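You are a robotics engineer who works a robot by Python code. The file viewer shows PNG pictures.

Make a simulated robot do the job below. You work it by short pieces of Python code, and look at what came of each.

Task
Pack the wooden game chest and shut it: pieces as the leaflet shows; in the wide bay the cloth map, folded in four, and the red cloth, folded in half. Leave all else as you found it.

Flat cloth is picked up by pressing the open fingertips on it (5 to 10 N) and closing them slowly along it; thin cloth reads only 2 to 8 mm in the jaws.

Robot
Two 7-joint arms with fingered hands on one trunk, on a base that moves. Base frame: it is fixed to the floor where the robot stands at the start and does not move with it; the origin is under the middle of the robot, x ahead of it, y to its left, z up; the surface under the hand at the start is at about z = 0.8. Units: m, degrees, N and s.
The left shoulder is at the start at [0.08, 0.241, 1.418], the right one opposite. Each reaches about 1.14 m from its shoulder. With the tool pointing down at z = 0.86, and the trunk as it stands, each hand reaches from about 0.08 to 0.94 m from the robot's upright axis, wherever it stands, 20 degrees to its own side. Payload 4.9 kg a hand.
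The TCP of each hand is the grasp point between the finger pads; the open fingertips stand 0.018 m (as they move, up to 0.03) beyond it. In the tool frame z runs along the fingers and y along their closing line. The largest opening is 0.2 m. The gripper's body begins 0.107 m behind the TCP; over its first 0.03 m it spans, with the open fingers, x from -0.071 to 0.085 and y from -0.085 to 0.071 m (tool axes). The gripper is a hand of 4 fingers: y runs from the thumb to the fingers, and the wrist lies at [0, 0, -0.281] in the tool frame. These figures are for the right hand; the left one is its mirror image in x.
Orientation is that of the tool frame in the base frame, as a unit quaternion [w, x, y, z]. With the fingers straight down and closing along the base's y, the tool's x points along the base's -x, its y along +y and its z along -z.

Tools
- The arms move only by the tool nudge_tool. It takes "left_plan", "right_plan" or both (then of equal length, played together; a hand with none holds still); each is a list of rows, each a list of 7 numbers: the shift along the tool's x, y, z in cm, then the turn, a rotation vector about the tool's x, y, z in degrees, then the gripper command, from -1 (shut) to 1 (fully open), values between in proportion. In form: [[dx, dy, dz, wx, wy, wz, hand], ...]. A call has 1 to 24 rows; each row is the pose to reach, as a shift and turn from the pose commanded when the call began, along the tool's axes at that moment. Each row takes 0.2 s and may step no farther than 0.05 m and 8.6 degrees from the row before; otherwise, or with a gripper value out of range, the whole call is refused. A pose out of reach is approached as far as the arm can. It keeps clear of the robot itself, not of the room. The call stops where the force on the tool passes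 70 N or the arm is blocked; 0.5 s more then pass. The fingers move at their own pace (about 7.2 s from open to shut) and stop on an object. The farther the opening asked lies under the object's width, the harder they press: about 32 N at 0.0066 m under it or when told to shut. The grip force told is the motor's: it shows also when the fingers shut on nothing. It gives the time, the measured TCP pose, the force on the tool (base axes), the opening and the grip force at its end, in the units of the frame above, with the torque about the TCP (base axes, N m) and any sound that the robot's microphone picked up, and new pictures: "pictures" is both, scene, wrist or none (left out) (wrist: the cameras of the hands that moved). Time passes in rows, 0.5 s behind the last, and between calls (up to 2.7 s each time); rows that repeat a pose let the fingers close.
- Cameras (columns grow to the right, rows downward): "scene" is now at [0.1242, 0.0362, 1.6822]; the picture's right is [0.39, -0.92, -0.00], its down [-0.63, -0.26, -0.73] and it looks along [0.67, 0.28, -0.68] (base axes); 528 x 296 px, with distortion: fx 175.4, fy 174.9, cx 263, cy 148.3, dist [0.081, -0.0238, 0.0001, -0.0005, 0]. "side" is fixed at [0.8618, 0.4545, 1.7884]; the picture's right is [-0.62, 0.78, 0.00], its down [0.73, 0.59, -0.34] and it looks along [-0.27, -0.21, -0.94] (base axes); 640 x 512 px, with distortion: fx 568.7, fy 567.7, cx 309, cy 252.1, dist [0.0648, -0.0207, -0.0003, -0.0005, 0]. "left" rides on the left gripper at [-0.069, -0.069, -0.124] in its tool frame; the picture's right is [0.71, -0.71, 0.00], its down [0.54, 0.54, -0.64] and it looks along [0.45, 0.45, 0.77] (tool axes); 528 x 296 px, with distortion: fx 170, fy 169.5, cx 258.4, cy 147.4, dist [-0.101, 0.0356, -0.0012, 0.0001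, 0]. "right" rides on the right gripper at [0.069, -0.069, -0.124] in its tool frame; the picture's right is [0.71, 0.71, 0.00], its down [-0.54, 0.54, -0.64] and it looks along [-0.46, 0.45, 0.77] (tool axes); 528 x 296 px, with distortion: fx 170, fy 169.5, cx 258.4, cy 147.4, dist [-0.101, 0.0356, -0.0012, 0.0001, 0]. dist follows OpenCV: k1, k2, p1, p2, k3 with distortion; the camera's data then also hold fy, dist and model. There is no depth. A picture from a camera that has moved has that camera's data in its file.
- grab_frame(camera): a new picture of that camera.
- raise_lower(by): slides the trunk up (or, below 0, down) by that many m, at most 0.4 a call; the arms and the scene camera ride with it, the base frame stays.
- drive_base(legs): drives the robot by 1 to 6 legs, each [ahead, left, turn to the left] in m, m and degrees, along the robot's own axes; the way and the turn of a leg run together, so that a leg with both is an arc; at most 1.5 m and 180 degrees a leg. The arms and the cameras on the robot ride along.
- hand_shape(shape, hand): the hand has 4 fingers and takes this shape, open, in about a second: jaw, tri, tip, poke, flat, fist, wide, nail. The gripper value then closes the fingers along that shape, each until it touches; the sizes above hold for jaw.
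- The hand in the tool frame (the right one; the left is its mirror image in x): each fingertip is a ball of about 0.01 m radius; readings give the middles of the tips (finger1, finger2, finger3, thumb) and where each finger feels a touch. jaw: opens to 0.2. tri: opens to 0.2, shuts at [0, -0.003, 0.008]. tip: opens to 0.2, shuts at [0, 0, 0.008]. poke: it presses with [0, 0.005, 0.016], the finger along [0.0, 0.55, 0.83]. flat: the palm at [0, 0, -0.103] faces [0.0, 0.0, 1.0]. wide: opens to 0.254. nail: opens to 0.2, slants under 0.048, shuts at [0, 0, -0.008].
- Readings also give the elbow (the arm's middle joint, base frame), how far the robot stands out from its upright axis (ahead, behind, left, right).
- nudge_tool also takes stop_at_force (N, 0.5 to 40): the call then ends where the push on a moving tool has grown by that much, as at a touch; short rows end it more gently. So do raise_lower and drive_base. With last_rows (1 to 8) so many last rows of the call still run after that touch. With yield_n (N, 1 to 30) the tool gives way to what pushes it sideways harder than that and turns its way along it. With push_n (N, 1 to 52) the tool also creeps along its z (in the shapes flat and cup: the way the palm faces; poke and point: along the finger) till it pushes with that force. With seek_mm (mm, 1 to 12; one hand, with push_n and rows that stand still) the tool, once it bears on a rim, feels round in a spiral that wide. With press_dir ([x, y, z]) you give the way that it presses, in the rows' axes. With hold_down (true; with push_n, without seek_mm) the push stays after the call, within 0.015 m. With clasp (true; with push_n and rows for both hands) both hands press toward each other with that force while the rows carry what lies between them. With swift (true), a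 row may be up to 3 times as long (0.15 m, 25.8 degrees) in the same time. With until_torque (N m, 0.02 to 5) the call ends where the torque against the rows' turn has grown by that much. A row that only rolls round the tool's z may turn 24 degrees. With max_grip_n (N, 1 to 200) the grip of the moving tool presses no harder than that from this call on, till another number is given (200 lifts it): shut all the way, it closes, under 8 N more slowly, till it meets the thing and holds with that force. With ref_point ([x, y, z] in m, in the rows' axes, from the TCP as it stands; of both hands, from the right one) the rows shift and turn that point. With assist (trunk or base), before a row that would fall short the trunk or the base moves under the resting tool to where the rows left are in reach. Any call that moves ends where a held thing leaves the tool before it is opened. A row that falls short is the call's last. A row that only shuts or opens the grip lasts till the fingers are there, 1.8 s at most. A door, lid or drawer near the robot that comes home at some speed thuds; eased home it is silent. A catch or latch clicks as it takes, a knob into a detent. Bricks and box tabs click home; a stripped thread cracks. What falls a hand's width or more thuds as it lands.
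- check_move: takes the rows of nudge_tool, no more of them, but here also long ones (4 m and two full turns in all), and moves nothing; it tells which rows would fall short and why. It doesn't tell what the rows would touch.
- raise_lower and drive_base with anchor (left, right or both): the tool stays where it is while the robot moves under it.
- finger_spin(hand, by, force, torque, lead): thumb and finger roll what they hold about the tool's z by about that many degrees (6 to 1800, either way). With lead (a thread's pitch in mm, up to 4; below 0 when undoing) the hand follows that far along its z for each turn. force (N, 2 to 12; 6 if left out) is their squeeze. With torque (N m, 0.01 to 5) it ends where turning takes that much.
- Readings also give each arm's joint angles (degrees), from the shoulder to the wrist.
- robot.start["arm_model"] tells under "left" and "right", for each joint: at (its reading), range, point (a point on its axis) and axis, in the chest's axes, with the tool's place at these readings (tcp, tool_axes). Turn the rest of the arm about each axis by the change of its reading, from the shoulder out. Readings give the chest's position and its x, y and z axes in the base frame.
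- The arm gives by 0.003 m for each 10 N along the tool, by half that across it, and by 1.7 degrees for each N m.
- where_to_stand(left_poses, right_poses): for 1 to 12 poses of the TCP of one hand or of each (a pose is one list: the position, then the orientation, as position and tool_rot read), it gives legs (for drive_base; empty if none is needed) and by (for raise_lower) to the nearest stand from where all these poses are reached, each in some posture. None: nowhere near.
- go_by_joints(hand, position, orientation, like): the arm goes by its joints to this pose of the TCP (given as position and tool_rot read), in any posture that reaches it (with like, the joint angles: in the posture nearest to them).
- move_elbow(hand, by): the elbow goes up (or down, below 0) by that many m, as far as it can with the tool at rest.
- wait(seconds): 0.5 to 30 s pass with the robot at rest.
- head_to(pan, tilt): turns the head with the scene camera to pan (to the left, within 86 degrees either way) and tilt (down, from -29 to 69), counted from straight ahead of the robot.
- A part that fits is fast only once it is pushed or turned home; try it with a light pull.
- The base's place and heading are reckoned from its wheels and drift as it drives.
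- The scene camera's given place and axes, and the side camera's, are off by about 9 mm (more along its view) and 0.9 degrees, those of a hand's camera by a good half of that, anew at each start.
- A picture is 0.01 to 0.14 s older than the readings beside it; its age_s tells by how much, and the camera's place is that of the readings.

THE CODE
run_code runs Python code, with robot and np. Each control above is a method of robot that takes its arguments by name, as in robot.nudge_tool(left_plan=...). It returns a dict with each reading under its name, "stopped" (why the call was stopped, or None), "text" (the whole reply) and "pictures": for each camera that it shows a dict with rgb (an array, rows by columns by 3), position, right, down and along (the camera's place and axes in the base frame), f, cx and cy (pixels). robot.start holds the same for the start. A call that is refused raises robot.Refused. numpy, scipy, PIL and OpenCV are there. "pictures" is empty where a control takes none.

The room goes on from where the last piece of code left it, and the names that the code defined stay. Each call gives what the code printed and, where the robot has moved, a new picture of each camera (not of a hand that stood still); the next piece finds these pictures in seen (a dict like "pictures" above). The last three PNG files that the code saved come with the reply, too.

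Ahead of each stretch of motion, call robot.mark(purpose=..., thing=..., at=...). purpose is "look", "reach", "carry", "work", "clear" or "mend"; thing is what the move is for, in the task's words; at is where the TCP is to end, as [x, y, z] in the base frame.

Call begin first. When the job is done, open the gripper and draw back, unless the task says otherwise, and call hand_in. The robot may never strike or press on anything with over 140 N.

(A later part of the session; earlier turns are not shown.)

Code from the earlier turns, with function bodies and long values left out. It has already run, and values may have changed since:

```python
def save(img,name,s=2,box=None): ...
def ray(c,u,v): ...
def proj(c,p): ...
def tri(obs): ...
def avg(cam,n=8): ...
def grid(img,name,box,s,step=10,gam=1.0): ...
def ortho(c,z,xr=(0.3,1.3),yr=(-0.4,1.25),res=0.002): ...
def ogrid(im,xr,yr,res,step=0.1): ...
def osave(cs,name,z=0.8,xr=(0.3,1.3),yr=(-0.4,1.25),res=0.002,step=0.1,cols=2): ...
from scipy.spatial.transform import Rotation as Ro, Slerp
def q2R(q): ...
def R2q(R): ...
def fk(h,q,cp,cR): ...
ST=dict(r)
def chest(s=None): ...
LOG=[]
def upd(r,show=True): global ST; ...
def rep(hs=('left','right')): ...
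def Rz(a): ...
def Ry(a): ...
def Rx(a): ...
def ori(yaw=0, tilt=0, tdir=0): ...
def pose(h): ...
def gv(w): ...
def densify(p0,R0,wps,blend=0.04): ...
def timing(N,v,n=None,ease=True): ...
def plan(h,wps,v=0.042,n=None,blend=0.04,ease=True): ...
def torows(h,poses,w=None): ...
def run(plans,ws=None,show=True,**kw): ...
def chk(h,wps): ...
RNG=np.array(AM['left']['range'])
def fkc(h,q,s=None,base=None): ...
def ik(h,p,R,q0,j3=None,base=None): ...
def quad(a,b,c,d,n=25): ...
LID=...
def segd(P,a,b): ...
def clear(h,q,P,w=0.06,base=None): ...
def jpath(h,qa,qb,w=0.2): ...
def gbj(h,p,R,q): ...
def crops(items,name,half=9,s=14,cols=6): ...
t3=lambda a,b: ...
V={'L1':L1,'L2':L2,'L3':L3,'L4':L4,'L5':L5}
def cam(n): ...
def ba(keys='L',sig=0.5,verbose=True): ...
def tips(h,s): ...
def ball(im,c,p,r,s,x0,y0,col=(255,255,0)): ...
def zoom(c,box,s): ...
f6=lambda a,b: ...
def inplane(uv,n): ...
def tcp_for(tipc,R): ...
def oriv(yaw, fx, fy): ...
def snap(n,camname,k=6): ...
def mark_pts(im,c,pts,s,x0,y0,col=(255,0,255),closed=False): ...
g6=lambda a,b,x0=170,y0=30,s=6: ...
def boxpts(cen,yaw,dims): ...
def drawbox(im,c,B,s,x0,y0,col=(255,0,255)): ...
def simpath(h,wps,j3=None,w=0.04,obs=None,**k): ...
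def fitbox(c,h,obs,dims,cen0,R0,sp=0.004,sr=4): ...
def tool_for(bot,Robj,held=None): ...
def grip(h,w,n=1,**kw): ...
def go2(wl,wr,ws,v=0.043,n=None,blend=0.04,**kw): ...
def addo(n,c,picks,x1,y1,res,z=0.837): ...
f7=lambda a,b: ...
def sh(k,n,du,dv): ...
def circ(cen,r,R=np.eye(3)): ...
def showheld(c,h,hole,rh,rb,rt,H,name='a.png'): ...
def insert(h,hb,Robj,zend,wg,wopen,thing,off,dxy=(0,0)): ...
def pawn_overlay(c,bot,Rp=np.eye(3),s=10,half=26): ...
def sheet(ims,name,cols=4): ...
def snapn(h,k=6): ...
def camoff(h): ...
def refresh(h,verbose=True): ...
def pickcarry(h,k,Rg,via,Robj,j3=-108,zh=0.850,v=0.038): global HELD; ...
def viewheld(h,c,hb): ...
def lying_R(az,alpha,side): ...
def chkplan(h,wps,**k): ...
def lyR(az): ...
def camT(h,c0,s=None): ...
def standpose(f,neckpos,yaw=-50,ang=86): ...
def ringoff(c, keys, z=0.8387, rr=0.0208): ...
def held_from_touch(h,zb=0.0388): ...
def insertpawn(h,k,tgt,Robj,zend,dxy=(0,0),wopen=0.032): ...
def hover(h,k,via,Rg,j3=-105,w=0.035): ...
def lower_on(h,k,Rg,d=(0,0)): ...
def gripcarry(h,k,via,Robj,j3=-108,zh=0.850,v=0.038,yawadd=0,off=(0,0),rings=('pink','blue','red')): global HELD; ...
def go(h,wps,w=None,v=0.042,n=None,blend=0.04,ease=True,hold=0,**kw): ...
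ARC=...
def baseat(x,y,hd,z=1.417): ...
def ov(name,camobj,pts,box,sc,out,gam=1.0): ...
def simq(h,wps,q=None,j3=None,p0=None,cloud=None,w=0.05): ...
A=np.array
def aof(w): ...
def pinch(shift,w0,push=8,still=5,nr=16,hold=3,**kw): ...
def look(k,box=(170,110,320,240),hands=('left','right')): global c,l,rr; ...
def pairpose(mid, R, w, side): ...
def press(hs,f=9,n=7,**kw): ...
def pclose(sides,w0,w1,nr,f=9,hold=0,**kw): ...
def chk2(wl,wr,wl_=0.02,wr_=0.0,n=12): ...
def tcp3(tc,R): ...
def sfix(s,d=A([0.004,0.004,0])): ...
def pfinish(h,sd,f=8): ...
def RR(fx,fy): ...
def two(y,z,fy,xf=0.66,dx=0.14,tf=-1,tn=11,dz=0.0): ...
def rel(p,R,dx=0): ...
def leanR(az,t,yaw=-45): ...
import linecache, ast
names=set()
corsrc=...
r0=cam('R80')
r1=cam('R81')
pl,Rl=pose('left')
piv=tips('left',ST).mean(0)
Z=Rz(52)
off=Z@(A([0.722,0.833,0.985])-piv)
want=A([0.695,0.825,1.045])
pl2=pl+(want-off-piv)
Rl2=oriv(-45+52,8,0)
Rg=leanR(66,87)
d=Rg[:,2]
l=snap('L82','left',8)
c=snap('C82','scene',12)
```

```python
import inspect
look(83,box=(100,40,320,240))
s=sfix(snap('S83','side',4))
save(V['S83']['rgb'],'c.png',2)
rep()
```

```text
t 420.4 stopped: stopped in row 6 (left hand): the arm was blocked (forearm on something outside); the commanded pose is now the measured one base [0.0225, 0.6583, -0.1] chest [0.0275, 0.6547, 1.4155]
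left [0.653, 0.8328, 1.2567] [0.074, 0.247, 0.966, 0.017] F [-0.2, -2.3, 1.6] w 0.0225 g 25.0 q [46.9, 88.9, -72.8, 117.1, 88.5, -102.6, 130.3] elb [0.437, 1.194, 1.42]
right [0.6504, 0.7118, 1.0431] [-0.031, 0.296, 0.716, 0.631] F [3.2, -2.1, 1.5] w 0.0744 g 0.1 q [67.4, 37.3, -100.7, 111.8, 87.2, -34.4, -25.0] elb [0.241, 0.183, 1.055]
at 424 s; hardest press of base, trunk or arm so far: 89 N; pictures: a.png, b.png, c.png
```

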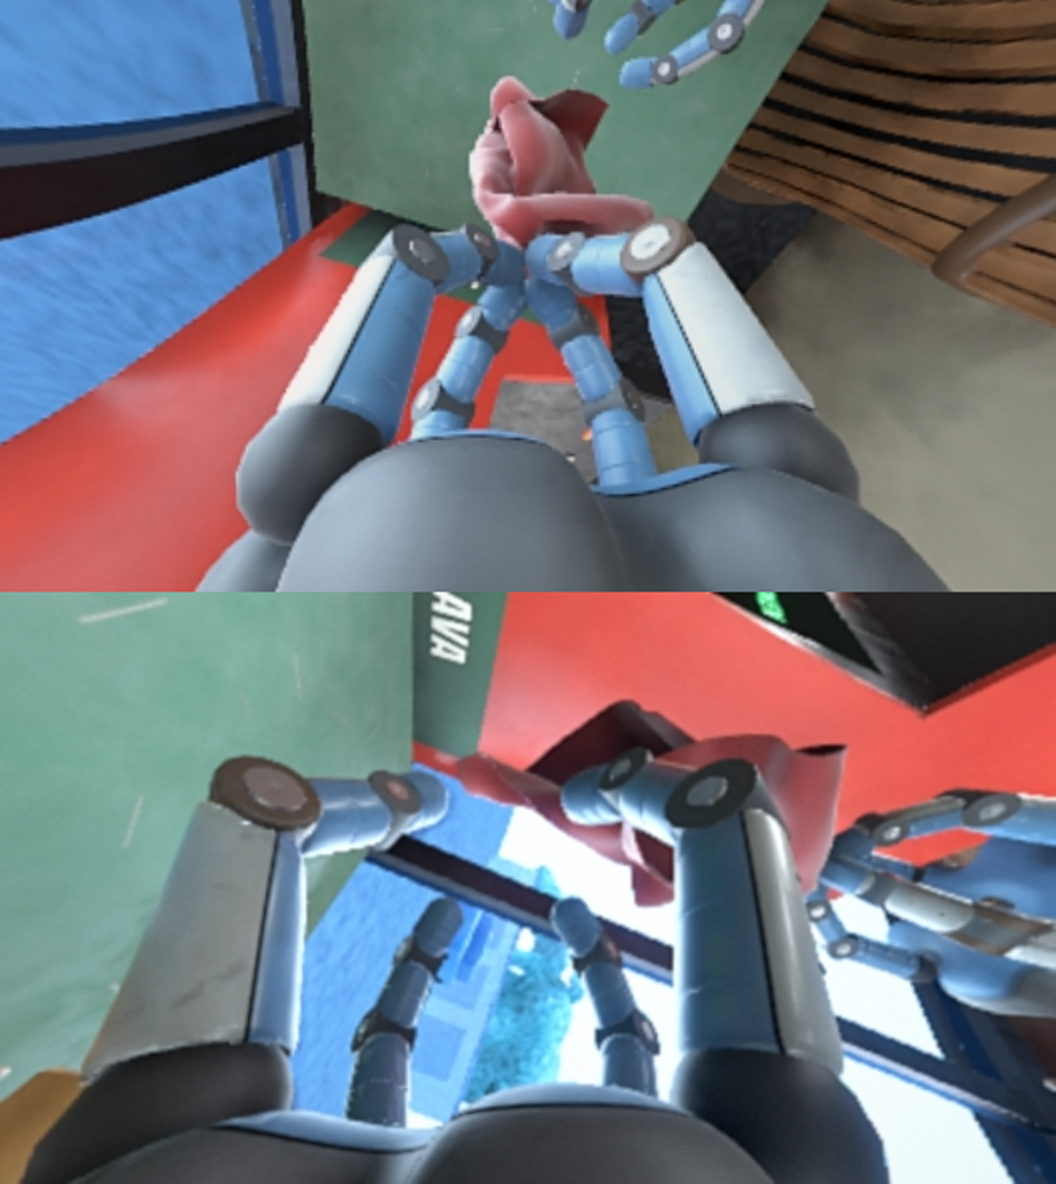

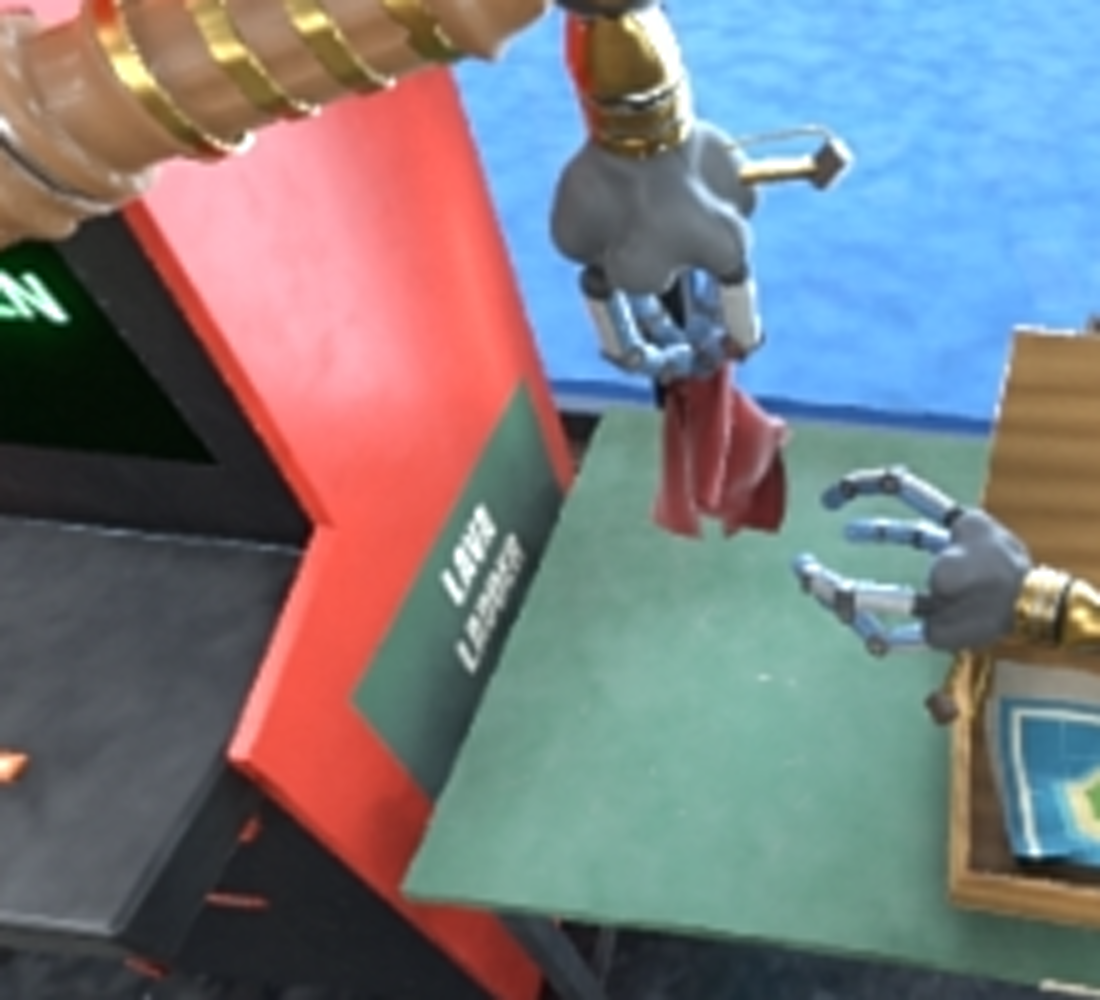

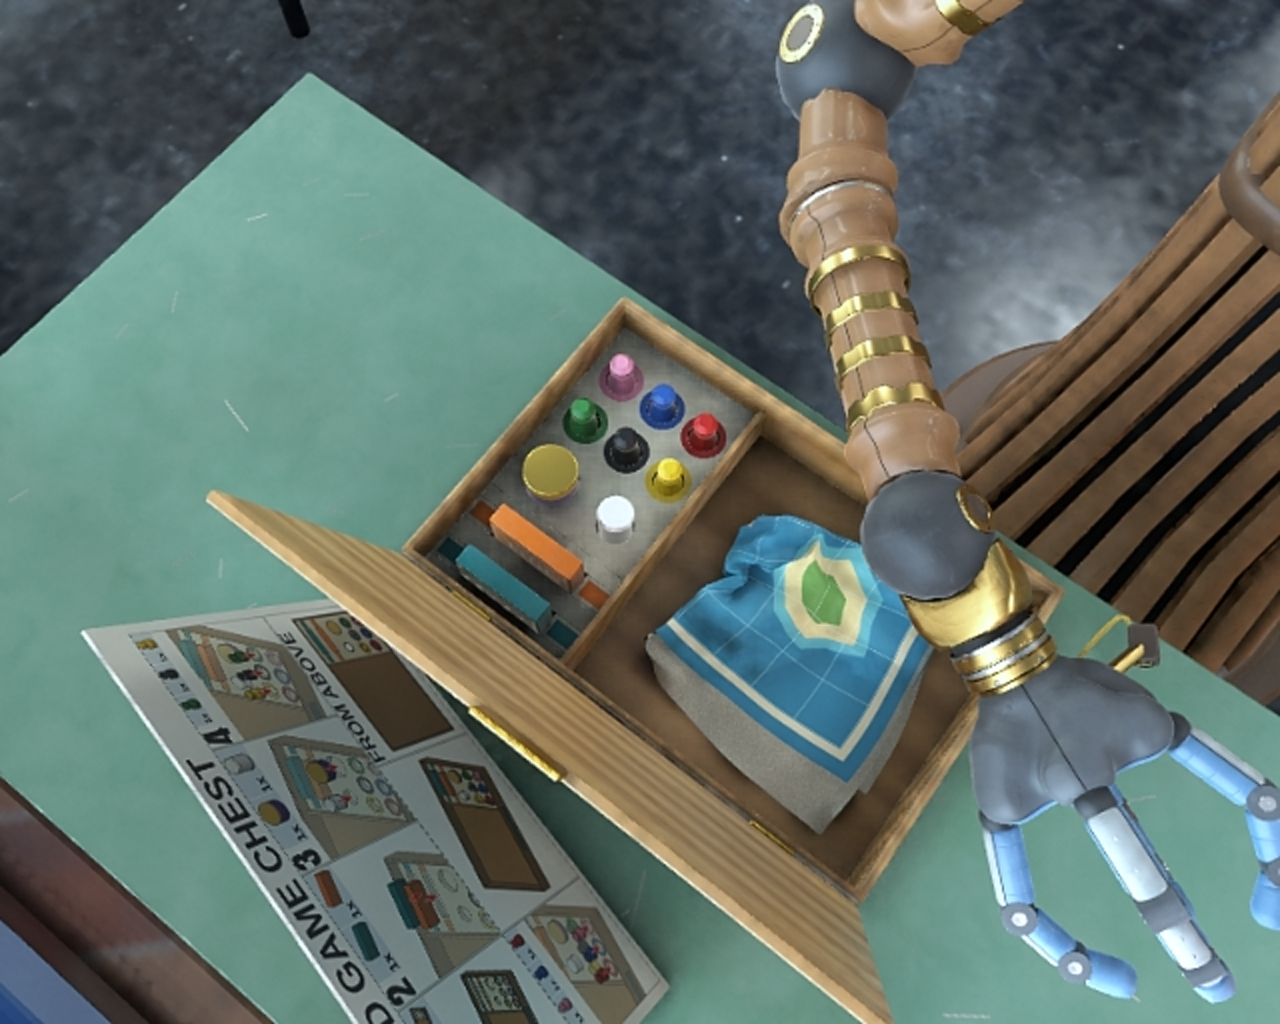

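```python
grid(V['R83']['rgb'],'a.png',(180,20,470,190),4,20)
grid(V['L83']['rgb'],'b.png',(200,0,380,150),6,10)
grid(V['C83']['rgb'],'c.png',(200,80,300,180),10,10)
for n in ['R83','L83','C83']:
    print(n,{k:np.round(v,3) for k,v in cam(n).items() if k in('position','along','right','down')})
print(tips('right',ST)); print(tips('left',ST))
```

```text
R83 {'position': array([0.527, 0.625, 1.043]), 'right': array([-0.256,  0.292,  0.921]), 'down': array([ 0.489, -0.783,  0.384]), 'along': array([0.834, 0.549, 0.058])}
L83 {'position': array([0.666, 0.74 , 1.391]), 'right': array([-0.947, -0.292, -0.137]), 'down': array([-0.314,  0.739,  0.596]), 'along': array([-0.073,  0.607, -0.791])}
C83 {'position': array([0.139, 0.663, 1.673]), 'right': array([ 0.139, -0.99 ,  0.006]), 'down': array([-0.762, -0.111, -0.638]), 'along': array([ 0.632,  0.084, -0.77 ])}
[[0.61473242 0.73698539 1.06141421]
 [0.67421211 0.72067065 1.08297612]
 [0.69217154 0.70040192 1.02195   ]
 [0.63127314 0.71787486 0.99940024]]
[[0.66425186 0.82858218 1.25611215]
 [0.65545588 0.84161783 1.25522199]
 [0.64465068 0.83395972 1.25592284]
 [0.64704342 0.81955908 1.25158853]]
at 424 s; hardest press of base, trunk or arm so far: 89 N; pictures: a.png, b.png, c.png
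```

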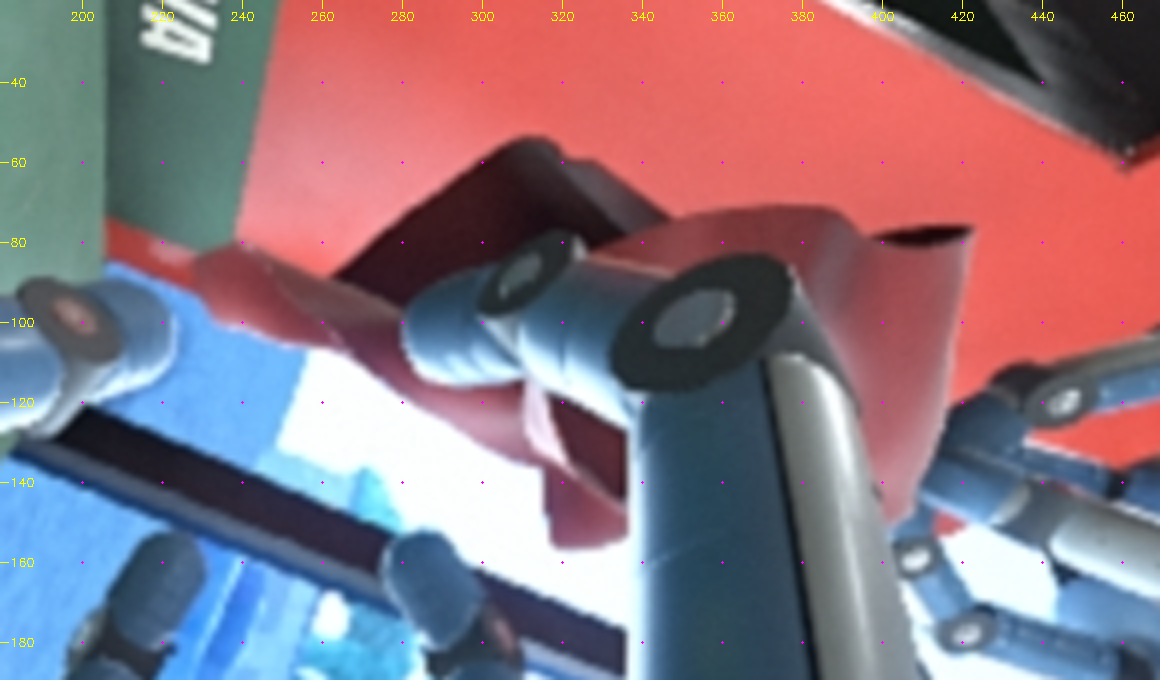

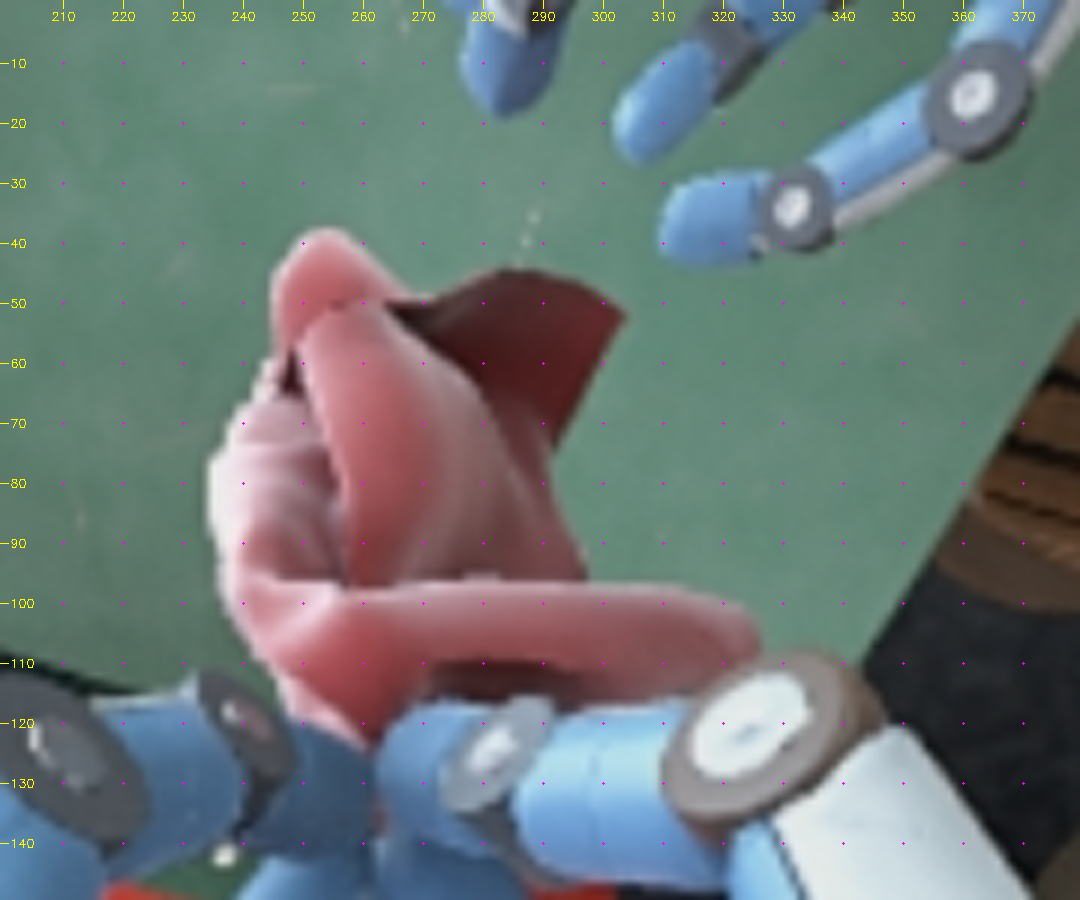

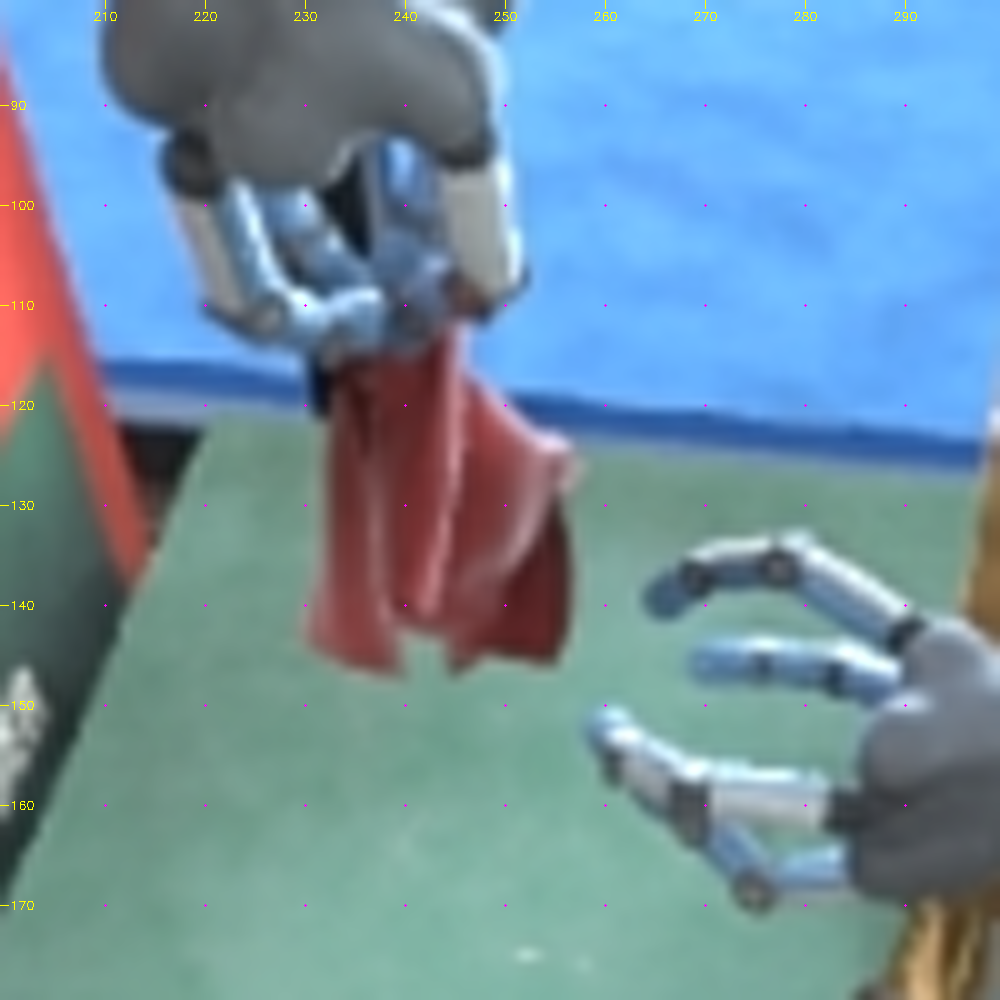

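```python
R_,L_,C_=cam('R83'),cam('L83'),cam('C83')
def epi(c0,u,v,ds=np.arange(0.15,0.36,0.02)):
    d=ray(c0,u,v); return [A(c0['position'])+d*t for t in ds]
for uv in [(227,86),(240,80),(313,54),(318,156),(422,77)]:
    print(uv)
    for p in epi(R_,*uv): print('  ',p.round(3),np.ravel(proj(C_,p)).round(0),np.ravel(proj(L_,p)).round(0))
```

```text
(227, 86)
   [0.624 0.733 1.007] [262. 158.] [309.  29.]
   [0.637 0.748 1.003] [259. 156.] [299.  35.]
   [0.65  0.762 0.998] [257. 155.] [290.  40.]
   [0.663 0.776 0.993] [254. 153.] [281.  45.]
   [0.676 0.791 0.989] [252. 151.] [273.  50.]
   [0.689 0.805 0.984] [250. 149.] [265.  55.]
   [0.702 0.82  0.979] [247. 148.] [258.  59.]
   [0.715 0.834 0.974] [245. 146.] [251.  63.]
   [0.728 0.849 0.97 ] [243. 144.] [245.  67.]
   [0.741 0.863 0.965] [241. 143.] [239.  71.]
   [0.754 0.878 0.96 ] [239. 141.] [233.  75.]
(240, 80)
   [0.619 0.74  1.016] [260. 158.] [310.  34.]
   [0.631 0.755 1.012] [257. 156.] [301.  41.]
   [0.643 0.771 1.008] [255. 154.] [292.  47.]
   [0.656 0.786 1.005] [252. 152.] [283.  52.]
   [0.668 0.801 1.001] [249. 150.] [275.  58.]
   [0.68  0.817 0.997] [247. 149.] [267.  63.]
   [0.692 0.832 0.994] [244. 147.] [260.  67.]
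   [0.705 0.847 0.99 ] [242. 145.] [253.  72.]
   [0.717 0.863 0.986] [240. 144.] [246.  76.]
   [0.729 0.878 0.983] [237. 142.] [240.  80.]
   [0.741 0.894 0.979] [235. 140.] [234.  84.]
(313, 54)
   [0.586 0.761 1.061] [254. 157.] [326.  57.]
   [0.593 0.78  1.064] [250. 155.] [317.  66.]
   [0.601 0.798 1.066] [246. 153.] [308.  74.]
   [0.609 0.816 1.068] [243. 151.] [300.  83.]
   [0.617 0.834 1.071] [239. 149.] [292.  91.]
   [0.625 0.853 1.073] [235. 146.] [284.  99.]
   [0.633 0.871 1.076] [232. 144.] [277. 106.]
   [0.64  0.889 1.078] [228. 142.] [270. 113.]
   [0.648 0.907 1.081] [225. 140.] [264. 120.]
   [0.656 0.926 1.083] [221. 138.] [257. 127.]
   [0.664 0.944 1.085] [217. 136.] [251. 133.]
(318, 156)
   [0.635 0.711 1.1  ] [267. 144.] [316.   9.]
   [0.65  0.723 1.108] [265. 140.] [303.  15.]
   [0.664 0.734 1.115] [263. 136.] [290.  21.]
   [0.679 0.746 1.123] [261. 133.] [276.  26.]
   [0.693 0.757 1.131] [259. 129.] [262.  32.]
   [0.708 0.769 1.138] [257. 125.] [249.  38.]
   [0.722 0.78  1.146] [255. 121.] [235.  45.]
   [0.737 0.792 1.154] [252. 118.] [221.  51.]
   [0.751 0.803 1.161] [250. 114.] [207.  57.]
   [0.765 0.815 1.169] [248. 110.] [193.  64.]
   [0.78  0.826 1.176] [246. 107.] [179.  71.]
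(422, 77)
   [0.562 0.744 1.127] [257. 153.] [357.  58.]
   [0.567 0.76  1.138] [253. 150.] [350.  70.]
   [0.571 0.776 1.149] [249. 146.] [342.  82.]
   [0.576 0.792 1.16 ] [245. 143.] [335.  94.]
   [0.581 0.808 1.171] [241. 140.] [327. 107.]
   [0.585 0.824 1.182] [237. 137.] [319. 119.]
   [0.59  0.84  1.194] [233. 133.] [312. 132.]
   [0.595 0.856 1.205] [229. 130.] [304. 145.]
   [0.599 0.872 1.216] [224. 126.] [295. 158.]
   [0.604 0.887 1.227] [220. 123.] [287. 170.]
   [0.609 0.903 1.238] [215. 119.] [279. 183.]
at 424 s; hardest press of base, trunk or arm so far: 89 N; pictures: none, as the robot has not moved
```

```python
print(tri([(R_,227,86),(C_,245,147)]))
print(tri([(L_,303,52),(C_,255,146)]))
p,R=pose('right'); print(R.round(2)); print(leanR(70,79).round(2))
print([ (j['range']) for j in robot.start['arm_model']['right']['joints']] if 'joints' in robot.start['arm_model']['right'] else robot.start['arm_model']['right'].keys())
```

```text
(array([0.71087854, 0.83261358, 0.97413924]), [array([-0.2, -1.5]), array([ 0.3, -0.4])])
(array([0.62814564, 0.76477463, 1.08722927]), [array([ 0.2, -0.6]), array([-0.2, -0. ])])
[[-0.82  0.46  0.33]
 [ 0.38  0.03  0.92]
 [ 0.42  0.89 -0.2 ]]
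[[-0.82  0.46  0.34]
 [ 0.39  0.02  0.92]
 [ 0.41  0.89 -0.19]]
dict_keys(['at', 'range', 'point', 'axis', 'slides', 'tcp', 'tool_axes'])
at 424 s; hardest press of base, trunk or arm so far: 89 N; pictures: none, as the robot has not moved
```

```python
def hz(az,el,roll=0):
    # fingers along azimuth az, elevation el; roll 0: (x+y)/sqrt2 is up
    z=A([np.cos(np.radians(az))*np.cos(np.radians(el)),np.sin(np.radians(az))*np.cos(np.radians(el)),np.sin(np.radians(el))])
    up=A([0,0,1.])-z*z[2]; up/=np.linalg.norm(up); sd=np.cross(z,up)
    x=(up-sd)/np.sqrt(2); y=np.cross(z,x)
    return np.column_stack([x,y,z])@Ro.from_rotvec([0,0,np.radians(roll)]).as_matrix()
print(hz(70,-11).round(2)); print(RNG)
# chest rim cloud
RIM=[]
for t in np.linspace(0,1,20):
    RIM+= [[0.433+0.313*t,0.577,0.879],[0.433+0.313*t,0.114,0.879],[0.433,0.114+0.463*t,0.879],[0.746,0.114+0.463*t,0.879]]
RIM=A(RIM)
tipc=A([0.711,0.833,1.004])
for az in (20,30,40):
    R1=hz(az,7); print(az)
    wps=[(tcp_for(tipc,R1)-R1[:,2]*0.085+A([0,0,-0.005]),R1),(tcp_for(tipc,R1),R1)]
    simq('right',wps,cloud=np.vstack([RIM,LID]),w=0.07)
    print(robot.check_move(right_plan=torows('right',plan('right',wps,n=14),0.07))['text'].split('\n')[0])
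```

```text
[[-0.62  0.71  0.34]
 [ 0.37 -0.12  0.92]
 [ 0.69  0.69 -0.19]]
[[-107.  107.]
 [ -66.  124.]
 [-147.  147.]
 [   2.  147.]
 [-164.  164.]
 [-115.  115.]
 [-172.  172.]]
20
[0.624 0.801 0.988] q [  92.   10. -147.  103.  -90.  -36.  137.] elb [0.12 0.37 0.97] wr [0.36 0.71 0.96] e 0.0 {}
[0.704 0.83  1.003] q [  97.   -2. -140.   95.  -94.  -23.  135.] elb [0.13 0.46 0.97] wr [0.44 0.74 0.97] e 0.0 {}
every row is in reach
30
[0.631 0.787 0.988] q [  98.   14. -147.  105.  -92.  -21.  143.] elb [0.11 0.34 0.97] wr [0.38 0.65 0.96] e 0.0 {'fore': 0.062, 'wr': 0.064}
[0.704 0.829 1.003] q [ 101.    1. -140.   97.  -92.   -9.  137.] elb [0.13 0.43 0.97] wr [0.46 0.69 0.97] e 0.0 {'fore': 0.065}
every row is in reach
40
[0.64  0.774 0.988] q [  85.   20. -132.  105.   77.   11.  -18.] elb [0.14 0.29 0.99] wr [0.42 0.6  0.96] e 0.0 {'fore': 0.027, 'wr': 0.027, 'body': 0.057}
[0.705 0.828 1.003] q [ 58.   9. -98.  97.  71.   2. -17.] elb [0.17 0.38 0.97] wr [0.48 0.65 0.97] e 0.0 {'fore': 0.042, 'wr': 0.065}
every row is in reach
at 424 s; hardest press of base, trunk or arm so far: 89 N; pictures: scene, side
```

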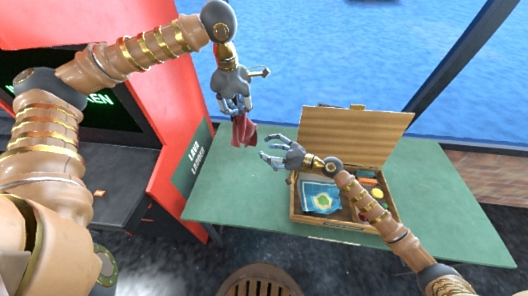

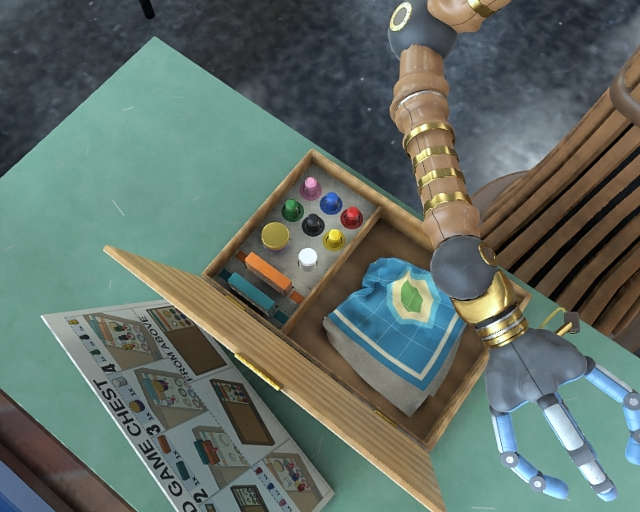

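```python
R1=hz(25,5)
pre=tcp_for(tipc,R1)-R1[:,2]*0.08+A([0,0,-0.004])
wps=[(A([0.635,0.735,0.997]),hz(50,-4)),(pre,R1)]
simq('right',wps,cloud=np.vstack([RIM,LID]),w=0.07)
robot.mark(purpose='reach',thing='red cloth (lowest corner)',at=[float(x) for x in pre])
r=go('right',wps,0.08,n=14)
look(84,box=(190,90,320,200))
```

```text
[0.635 0.735 0.997] q [  97.   21. -130.  114.   56.  -19.    6.] elb [0.11 0.28 0.99] wr [0.45 0.52 1.02] e 0.0 {'wr': 0.078, 'body': 0.065}
[0.632 0.796 0.992] q [  95.   12. -147.  106.  -83.  -28.  131.] elb [0.12 0.35 0.97] wr [0.37 0.68 0.97] e 0.0 {}
t 430.5 stopped: None base [0.0233, 0.6558, 0.2] chest [0.0263, 0.6542, 1.4154]
right [0.6326, 0.7952, 0.9927] [0.128, 0.553, 0.387, 0.726] F [0.3, -1.5, 3.7] w 0.0799 g 0.1 q [18.1, -16.7, -48.3, 105.6, 59.8, 3.1, -27.5] elb [0.014, 0.474, 0.979]
at 432 s; hardest press of base, trunk or arm so far: 89 N; pictures: scene, right, side, a.png, b.png
```

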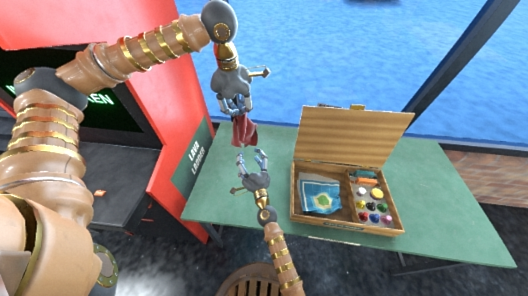

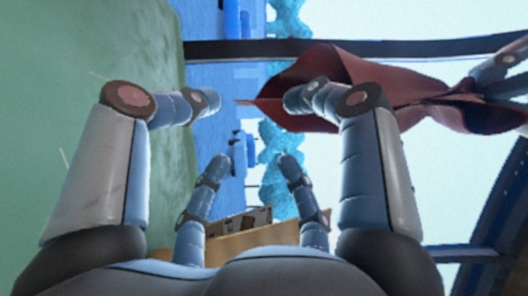

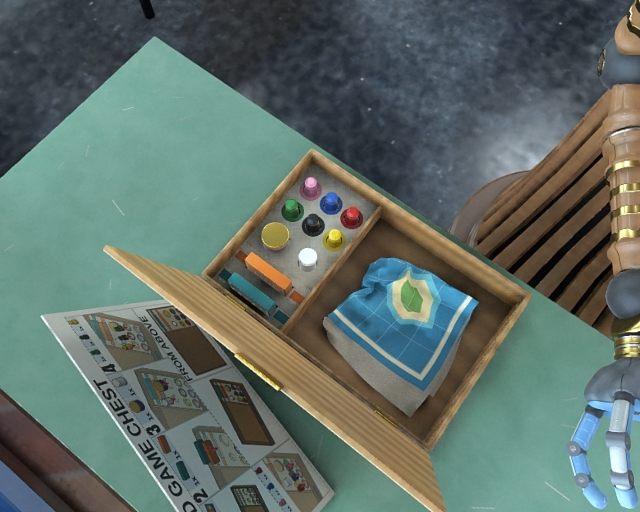

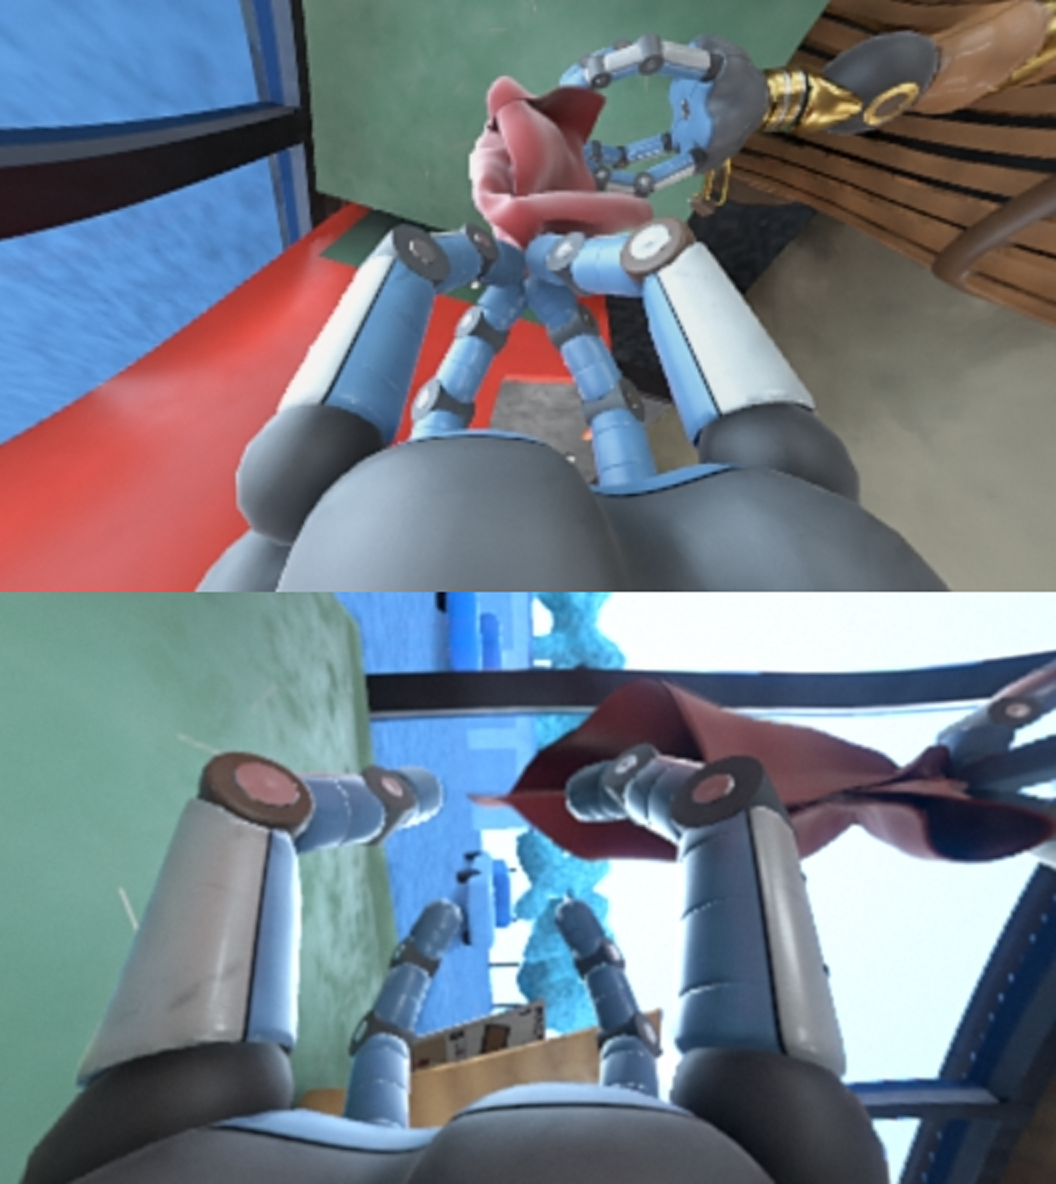

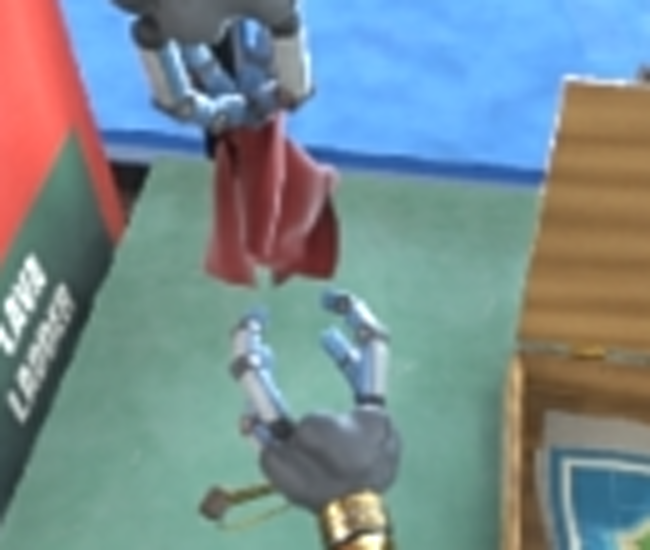

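```python
R4=cam('R84'); print(np.round(R4['position'],3))
grid(V['R84']['rgb'],'a.png',(210,30,400,160),6,10,gam=0.7)
grid(V['R83']['rgb'],'b.png',(210,60,330,140),9,10,gam=0.8)
print(tri([(R_,227,86),(R4,236,103),(cam('C84'),245,147)]))
print(LOG[-1][:900])
```

```text
[0.485 0.827 0.988]
(array([0.70826901, 0.83037401, 0.9768301 ]), [array([ 1. , -1.4]), array([-1.1, -1.2]), array([ 0.7, -0.3])])
clock: 430.5
left_position: [0.6535, 0.8321, 1.2563]
left_tool_rot: [0.074, 0.247, 0.966, 0.018]
left_contact_force: [-0.1, -1.0, 1.8]
left_moment: [0.14, 0.13, -0.05]
left_width: 0.0224
left_grip_force: 25.1
left_shape: jaw
left_fingertips: [[-0.0117, 0.0016, 0.0023], [0.0023, 0.0088, 0.0018], [0.0079, -0.003, -0.0005], [-0.0005, -0.0148, 0.0042]]
left_joint angles: [46.7, 88.9, -72.9, 116.8, 88.4, -102.5, 130.1]
left_elbow: [0.438, 1.193, 1.419]
right_position: [0.6326, 0.7952, 0.9927]
right_tool_rot: [0.128, 0.553, 0.387, 0.726]
right_contact_force: [0.3, -1.5, 3.7]
right_moment: [-0.45, 0.77, 0.23]
right_width: 0.0799
right_grip_force: 0.1
right_shape: jaw
right_fingertips: [[0.0502, 0.0002, 0.0083], [0.0005, 0.05, 0.008], [-0.051, 0.0003, 0.008], [0.0, -0.0496, 0.0081]]
right_joint angles: [18.1, -16.7, -48.3, 105.6, 59.8, 3.1, -27.5]
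right_elbow: [0.014, 0.474, 0.979]
right joints
at 432 s; hardest press of base, trunk or arm so far: 89 N; pictures: a.png, b.png
```

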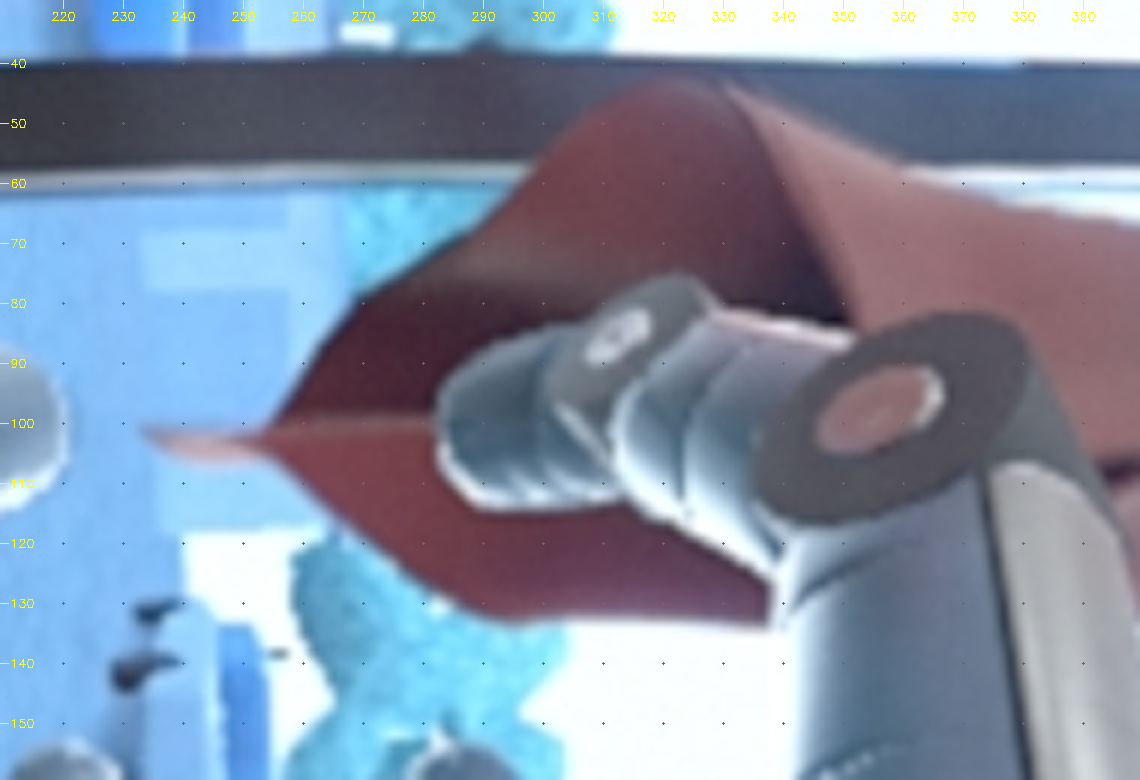

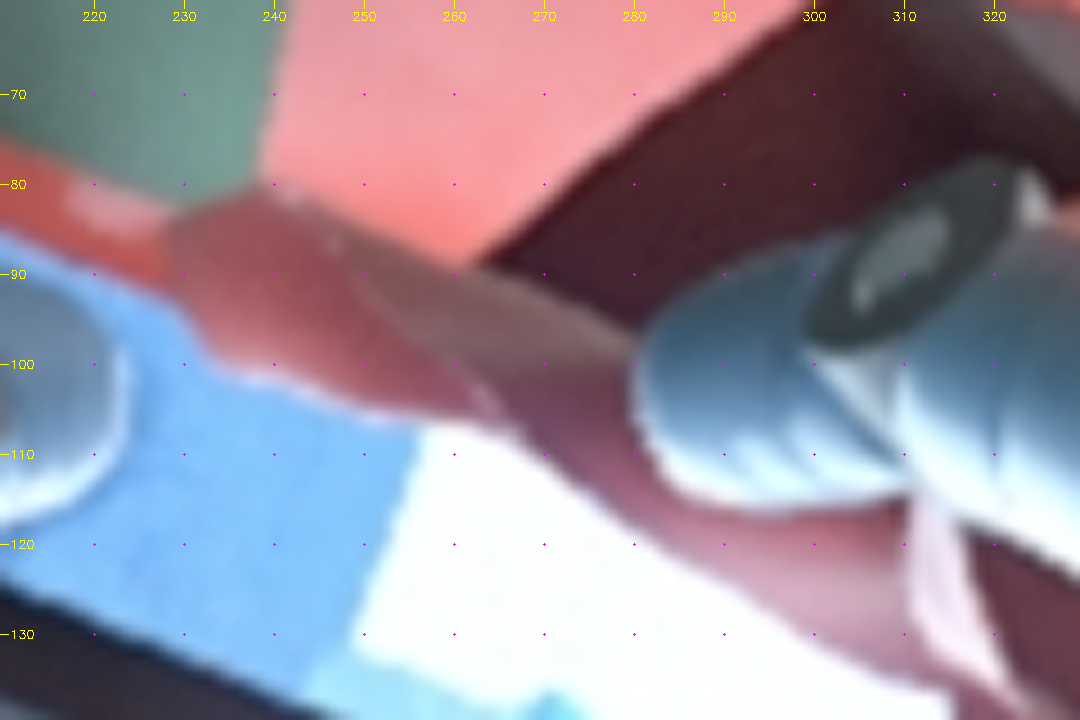

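```python
def ony(c,u,v,y):
    d=ray(c,u,v); p=A(c['position']); return p+d*(y-p[1])/d[1]
for uv in [(227,86),(238,80),(245,83),(262,89),(229,93),(233,99),(250,104),(266,107),(280,121),(240,92),(250,95)]:
    p=ony(R_,*uv,0.829); print(uv,p.round(3),np.ravel(proj(R4,p)).round(0))
for uv in [(250,105),(270,120),(290,133)]:
    print(uv)
    for p in epi(R4,*uv,np.arange(0.18,0.27,0.015)): print('  ',p.round(3),np.ravel(proj(R_,p)).round(0),np.ravel(proj(cam('C84'),p)).round(0))
```

```text
(227, 86) [0.71  0.829 0.976] [234. 103.]
(238, 80) [0.691 0.829 0.991] [247. 102.]
(245, 83) [0.691 0.829 1.003] [256. 102.]
(262, 89) [0.689 0.829 1.029] [278. 101.]
(229, 93) [0.722 0.829 0.981] [239. 103.]
(233, 99) [0.732 0.829 0.989] [245. 103.]
(250, 104) [0.727 0.829 1.019] [266. 102.]
(266, 107) [0.719 0.829 1.045] [286. 101.]
(280, 121) [0.736 0.829 1.076] [304. 101.]
(240, 92) [0.711 0.829 0.998] [252. 102.]
(250, 95) [0.709 0.829 1.015] [264. 102.]
(250, 105)
   [0.665 0.826 0.994] [242.  66.] [245. 151.]
   [0.68  0.826 0.995] [241.  76.] [245. 149.]
   [0.695 0.826 0.995] [239.  84.] [246. 146.]
   [0.71  0.826 0.996] [238.  92.] [246. 144.]
   [0.725 0.825 0.996] [237.  99.] [247. 142.]
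   [0.74  0.825 0.997] [236. 106.] [248. 140.]
   [0.755 0.825 0.997] [235. 112.] [248. 138.]
(270, 120)
   [0.662 0.81  1.014] [253.  77.] [247. 149.]
   [0.677 0.808 1.017] [252.  87.] [248. 147.]
   [0.692 0.807 1.019] [250.  96.] [249. 144.]
   [0.706 0.805 1.021] [249. 105.] [250. 142.]
   [0.721 0.804 1.023] [248. 113.] [251. 139.]
   [0.736 0.803 1.025] [247. 120.] [252. 137.]
   [0.751 0.801 1.027] [246. 127.] [252. 135.]
(290, 133)
   [0.656 0.796 1.034] [266.  86.] [250. 148.]
   [0.67  0.793 1.038] [265.  97.] [251. 145.]
   [0.685 0.791 1.042] [264. 107.] [252. 143.]
   [0.699 0.788 1.046] [263. 116.] [253. 140.]
   [0.713 0.786 1.05 ] [262. 125.] [254. 137.]
   [0.727 0.783 1.053] [261. 133.] [255. 135.]
   [0.742 0.78  1.057] [261. 140.] [256. 132.]
at 432 s; hardest press of base, trunk or arm so far: 89 N; pictures: none, as the robot has not moved
```

```python
R1=hz(24,5)
fin=A([0.711,0.829,1.001])-R1[:,2]*0.005
low=fin+A([0,0,-0.032])
robot.mark(purpose='reach',thing='red cloth (lowest corner)',at=[float(x) for x in fin])
p0,_=pose('right')
ps=plan('right',[(p0+(low-p0)*0.45+A([0,0,-0.014]),R1),(low,R1)],n=6)
ws=list(np.linspace(0.08,0.066,7)[1:])
for t in np.linspace(0,1,10)[1:]:
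    ps.append((low+(fin-low)*t,R1,0)); ws.append(0.066-0.048*t)
ps+=[(fin,R1,0)]*3; ws+=[0.008,0,0]
r=run({'right':ps},{'right':ws},max_grip_n=25)
look(85,box=(190,90,320,200))
```

```text
t 437.2 stopped: None base [0.0233, 0.6558, 0.2] chest [0.0269, 0.6559, 1.4156]
right [0.7065, 0.8267, 1.0004] [0.134, 0.557, 0.383, 0.725] F [1.0, -1.0, 2.9] w 0.0117 g 24.8 q [21.6, 0.2, -62.7, 96.9, 95.2, 17.1, -51.8] elb [0.135, 0.439, 0.969]
at 439 s; hardest press of base, trunk or arm so far: 89 N; pictures: scene, right, side, a.png, b.png
```

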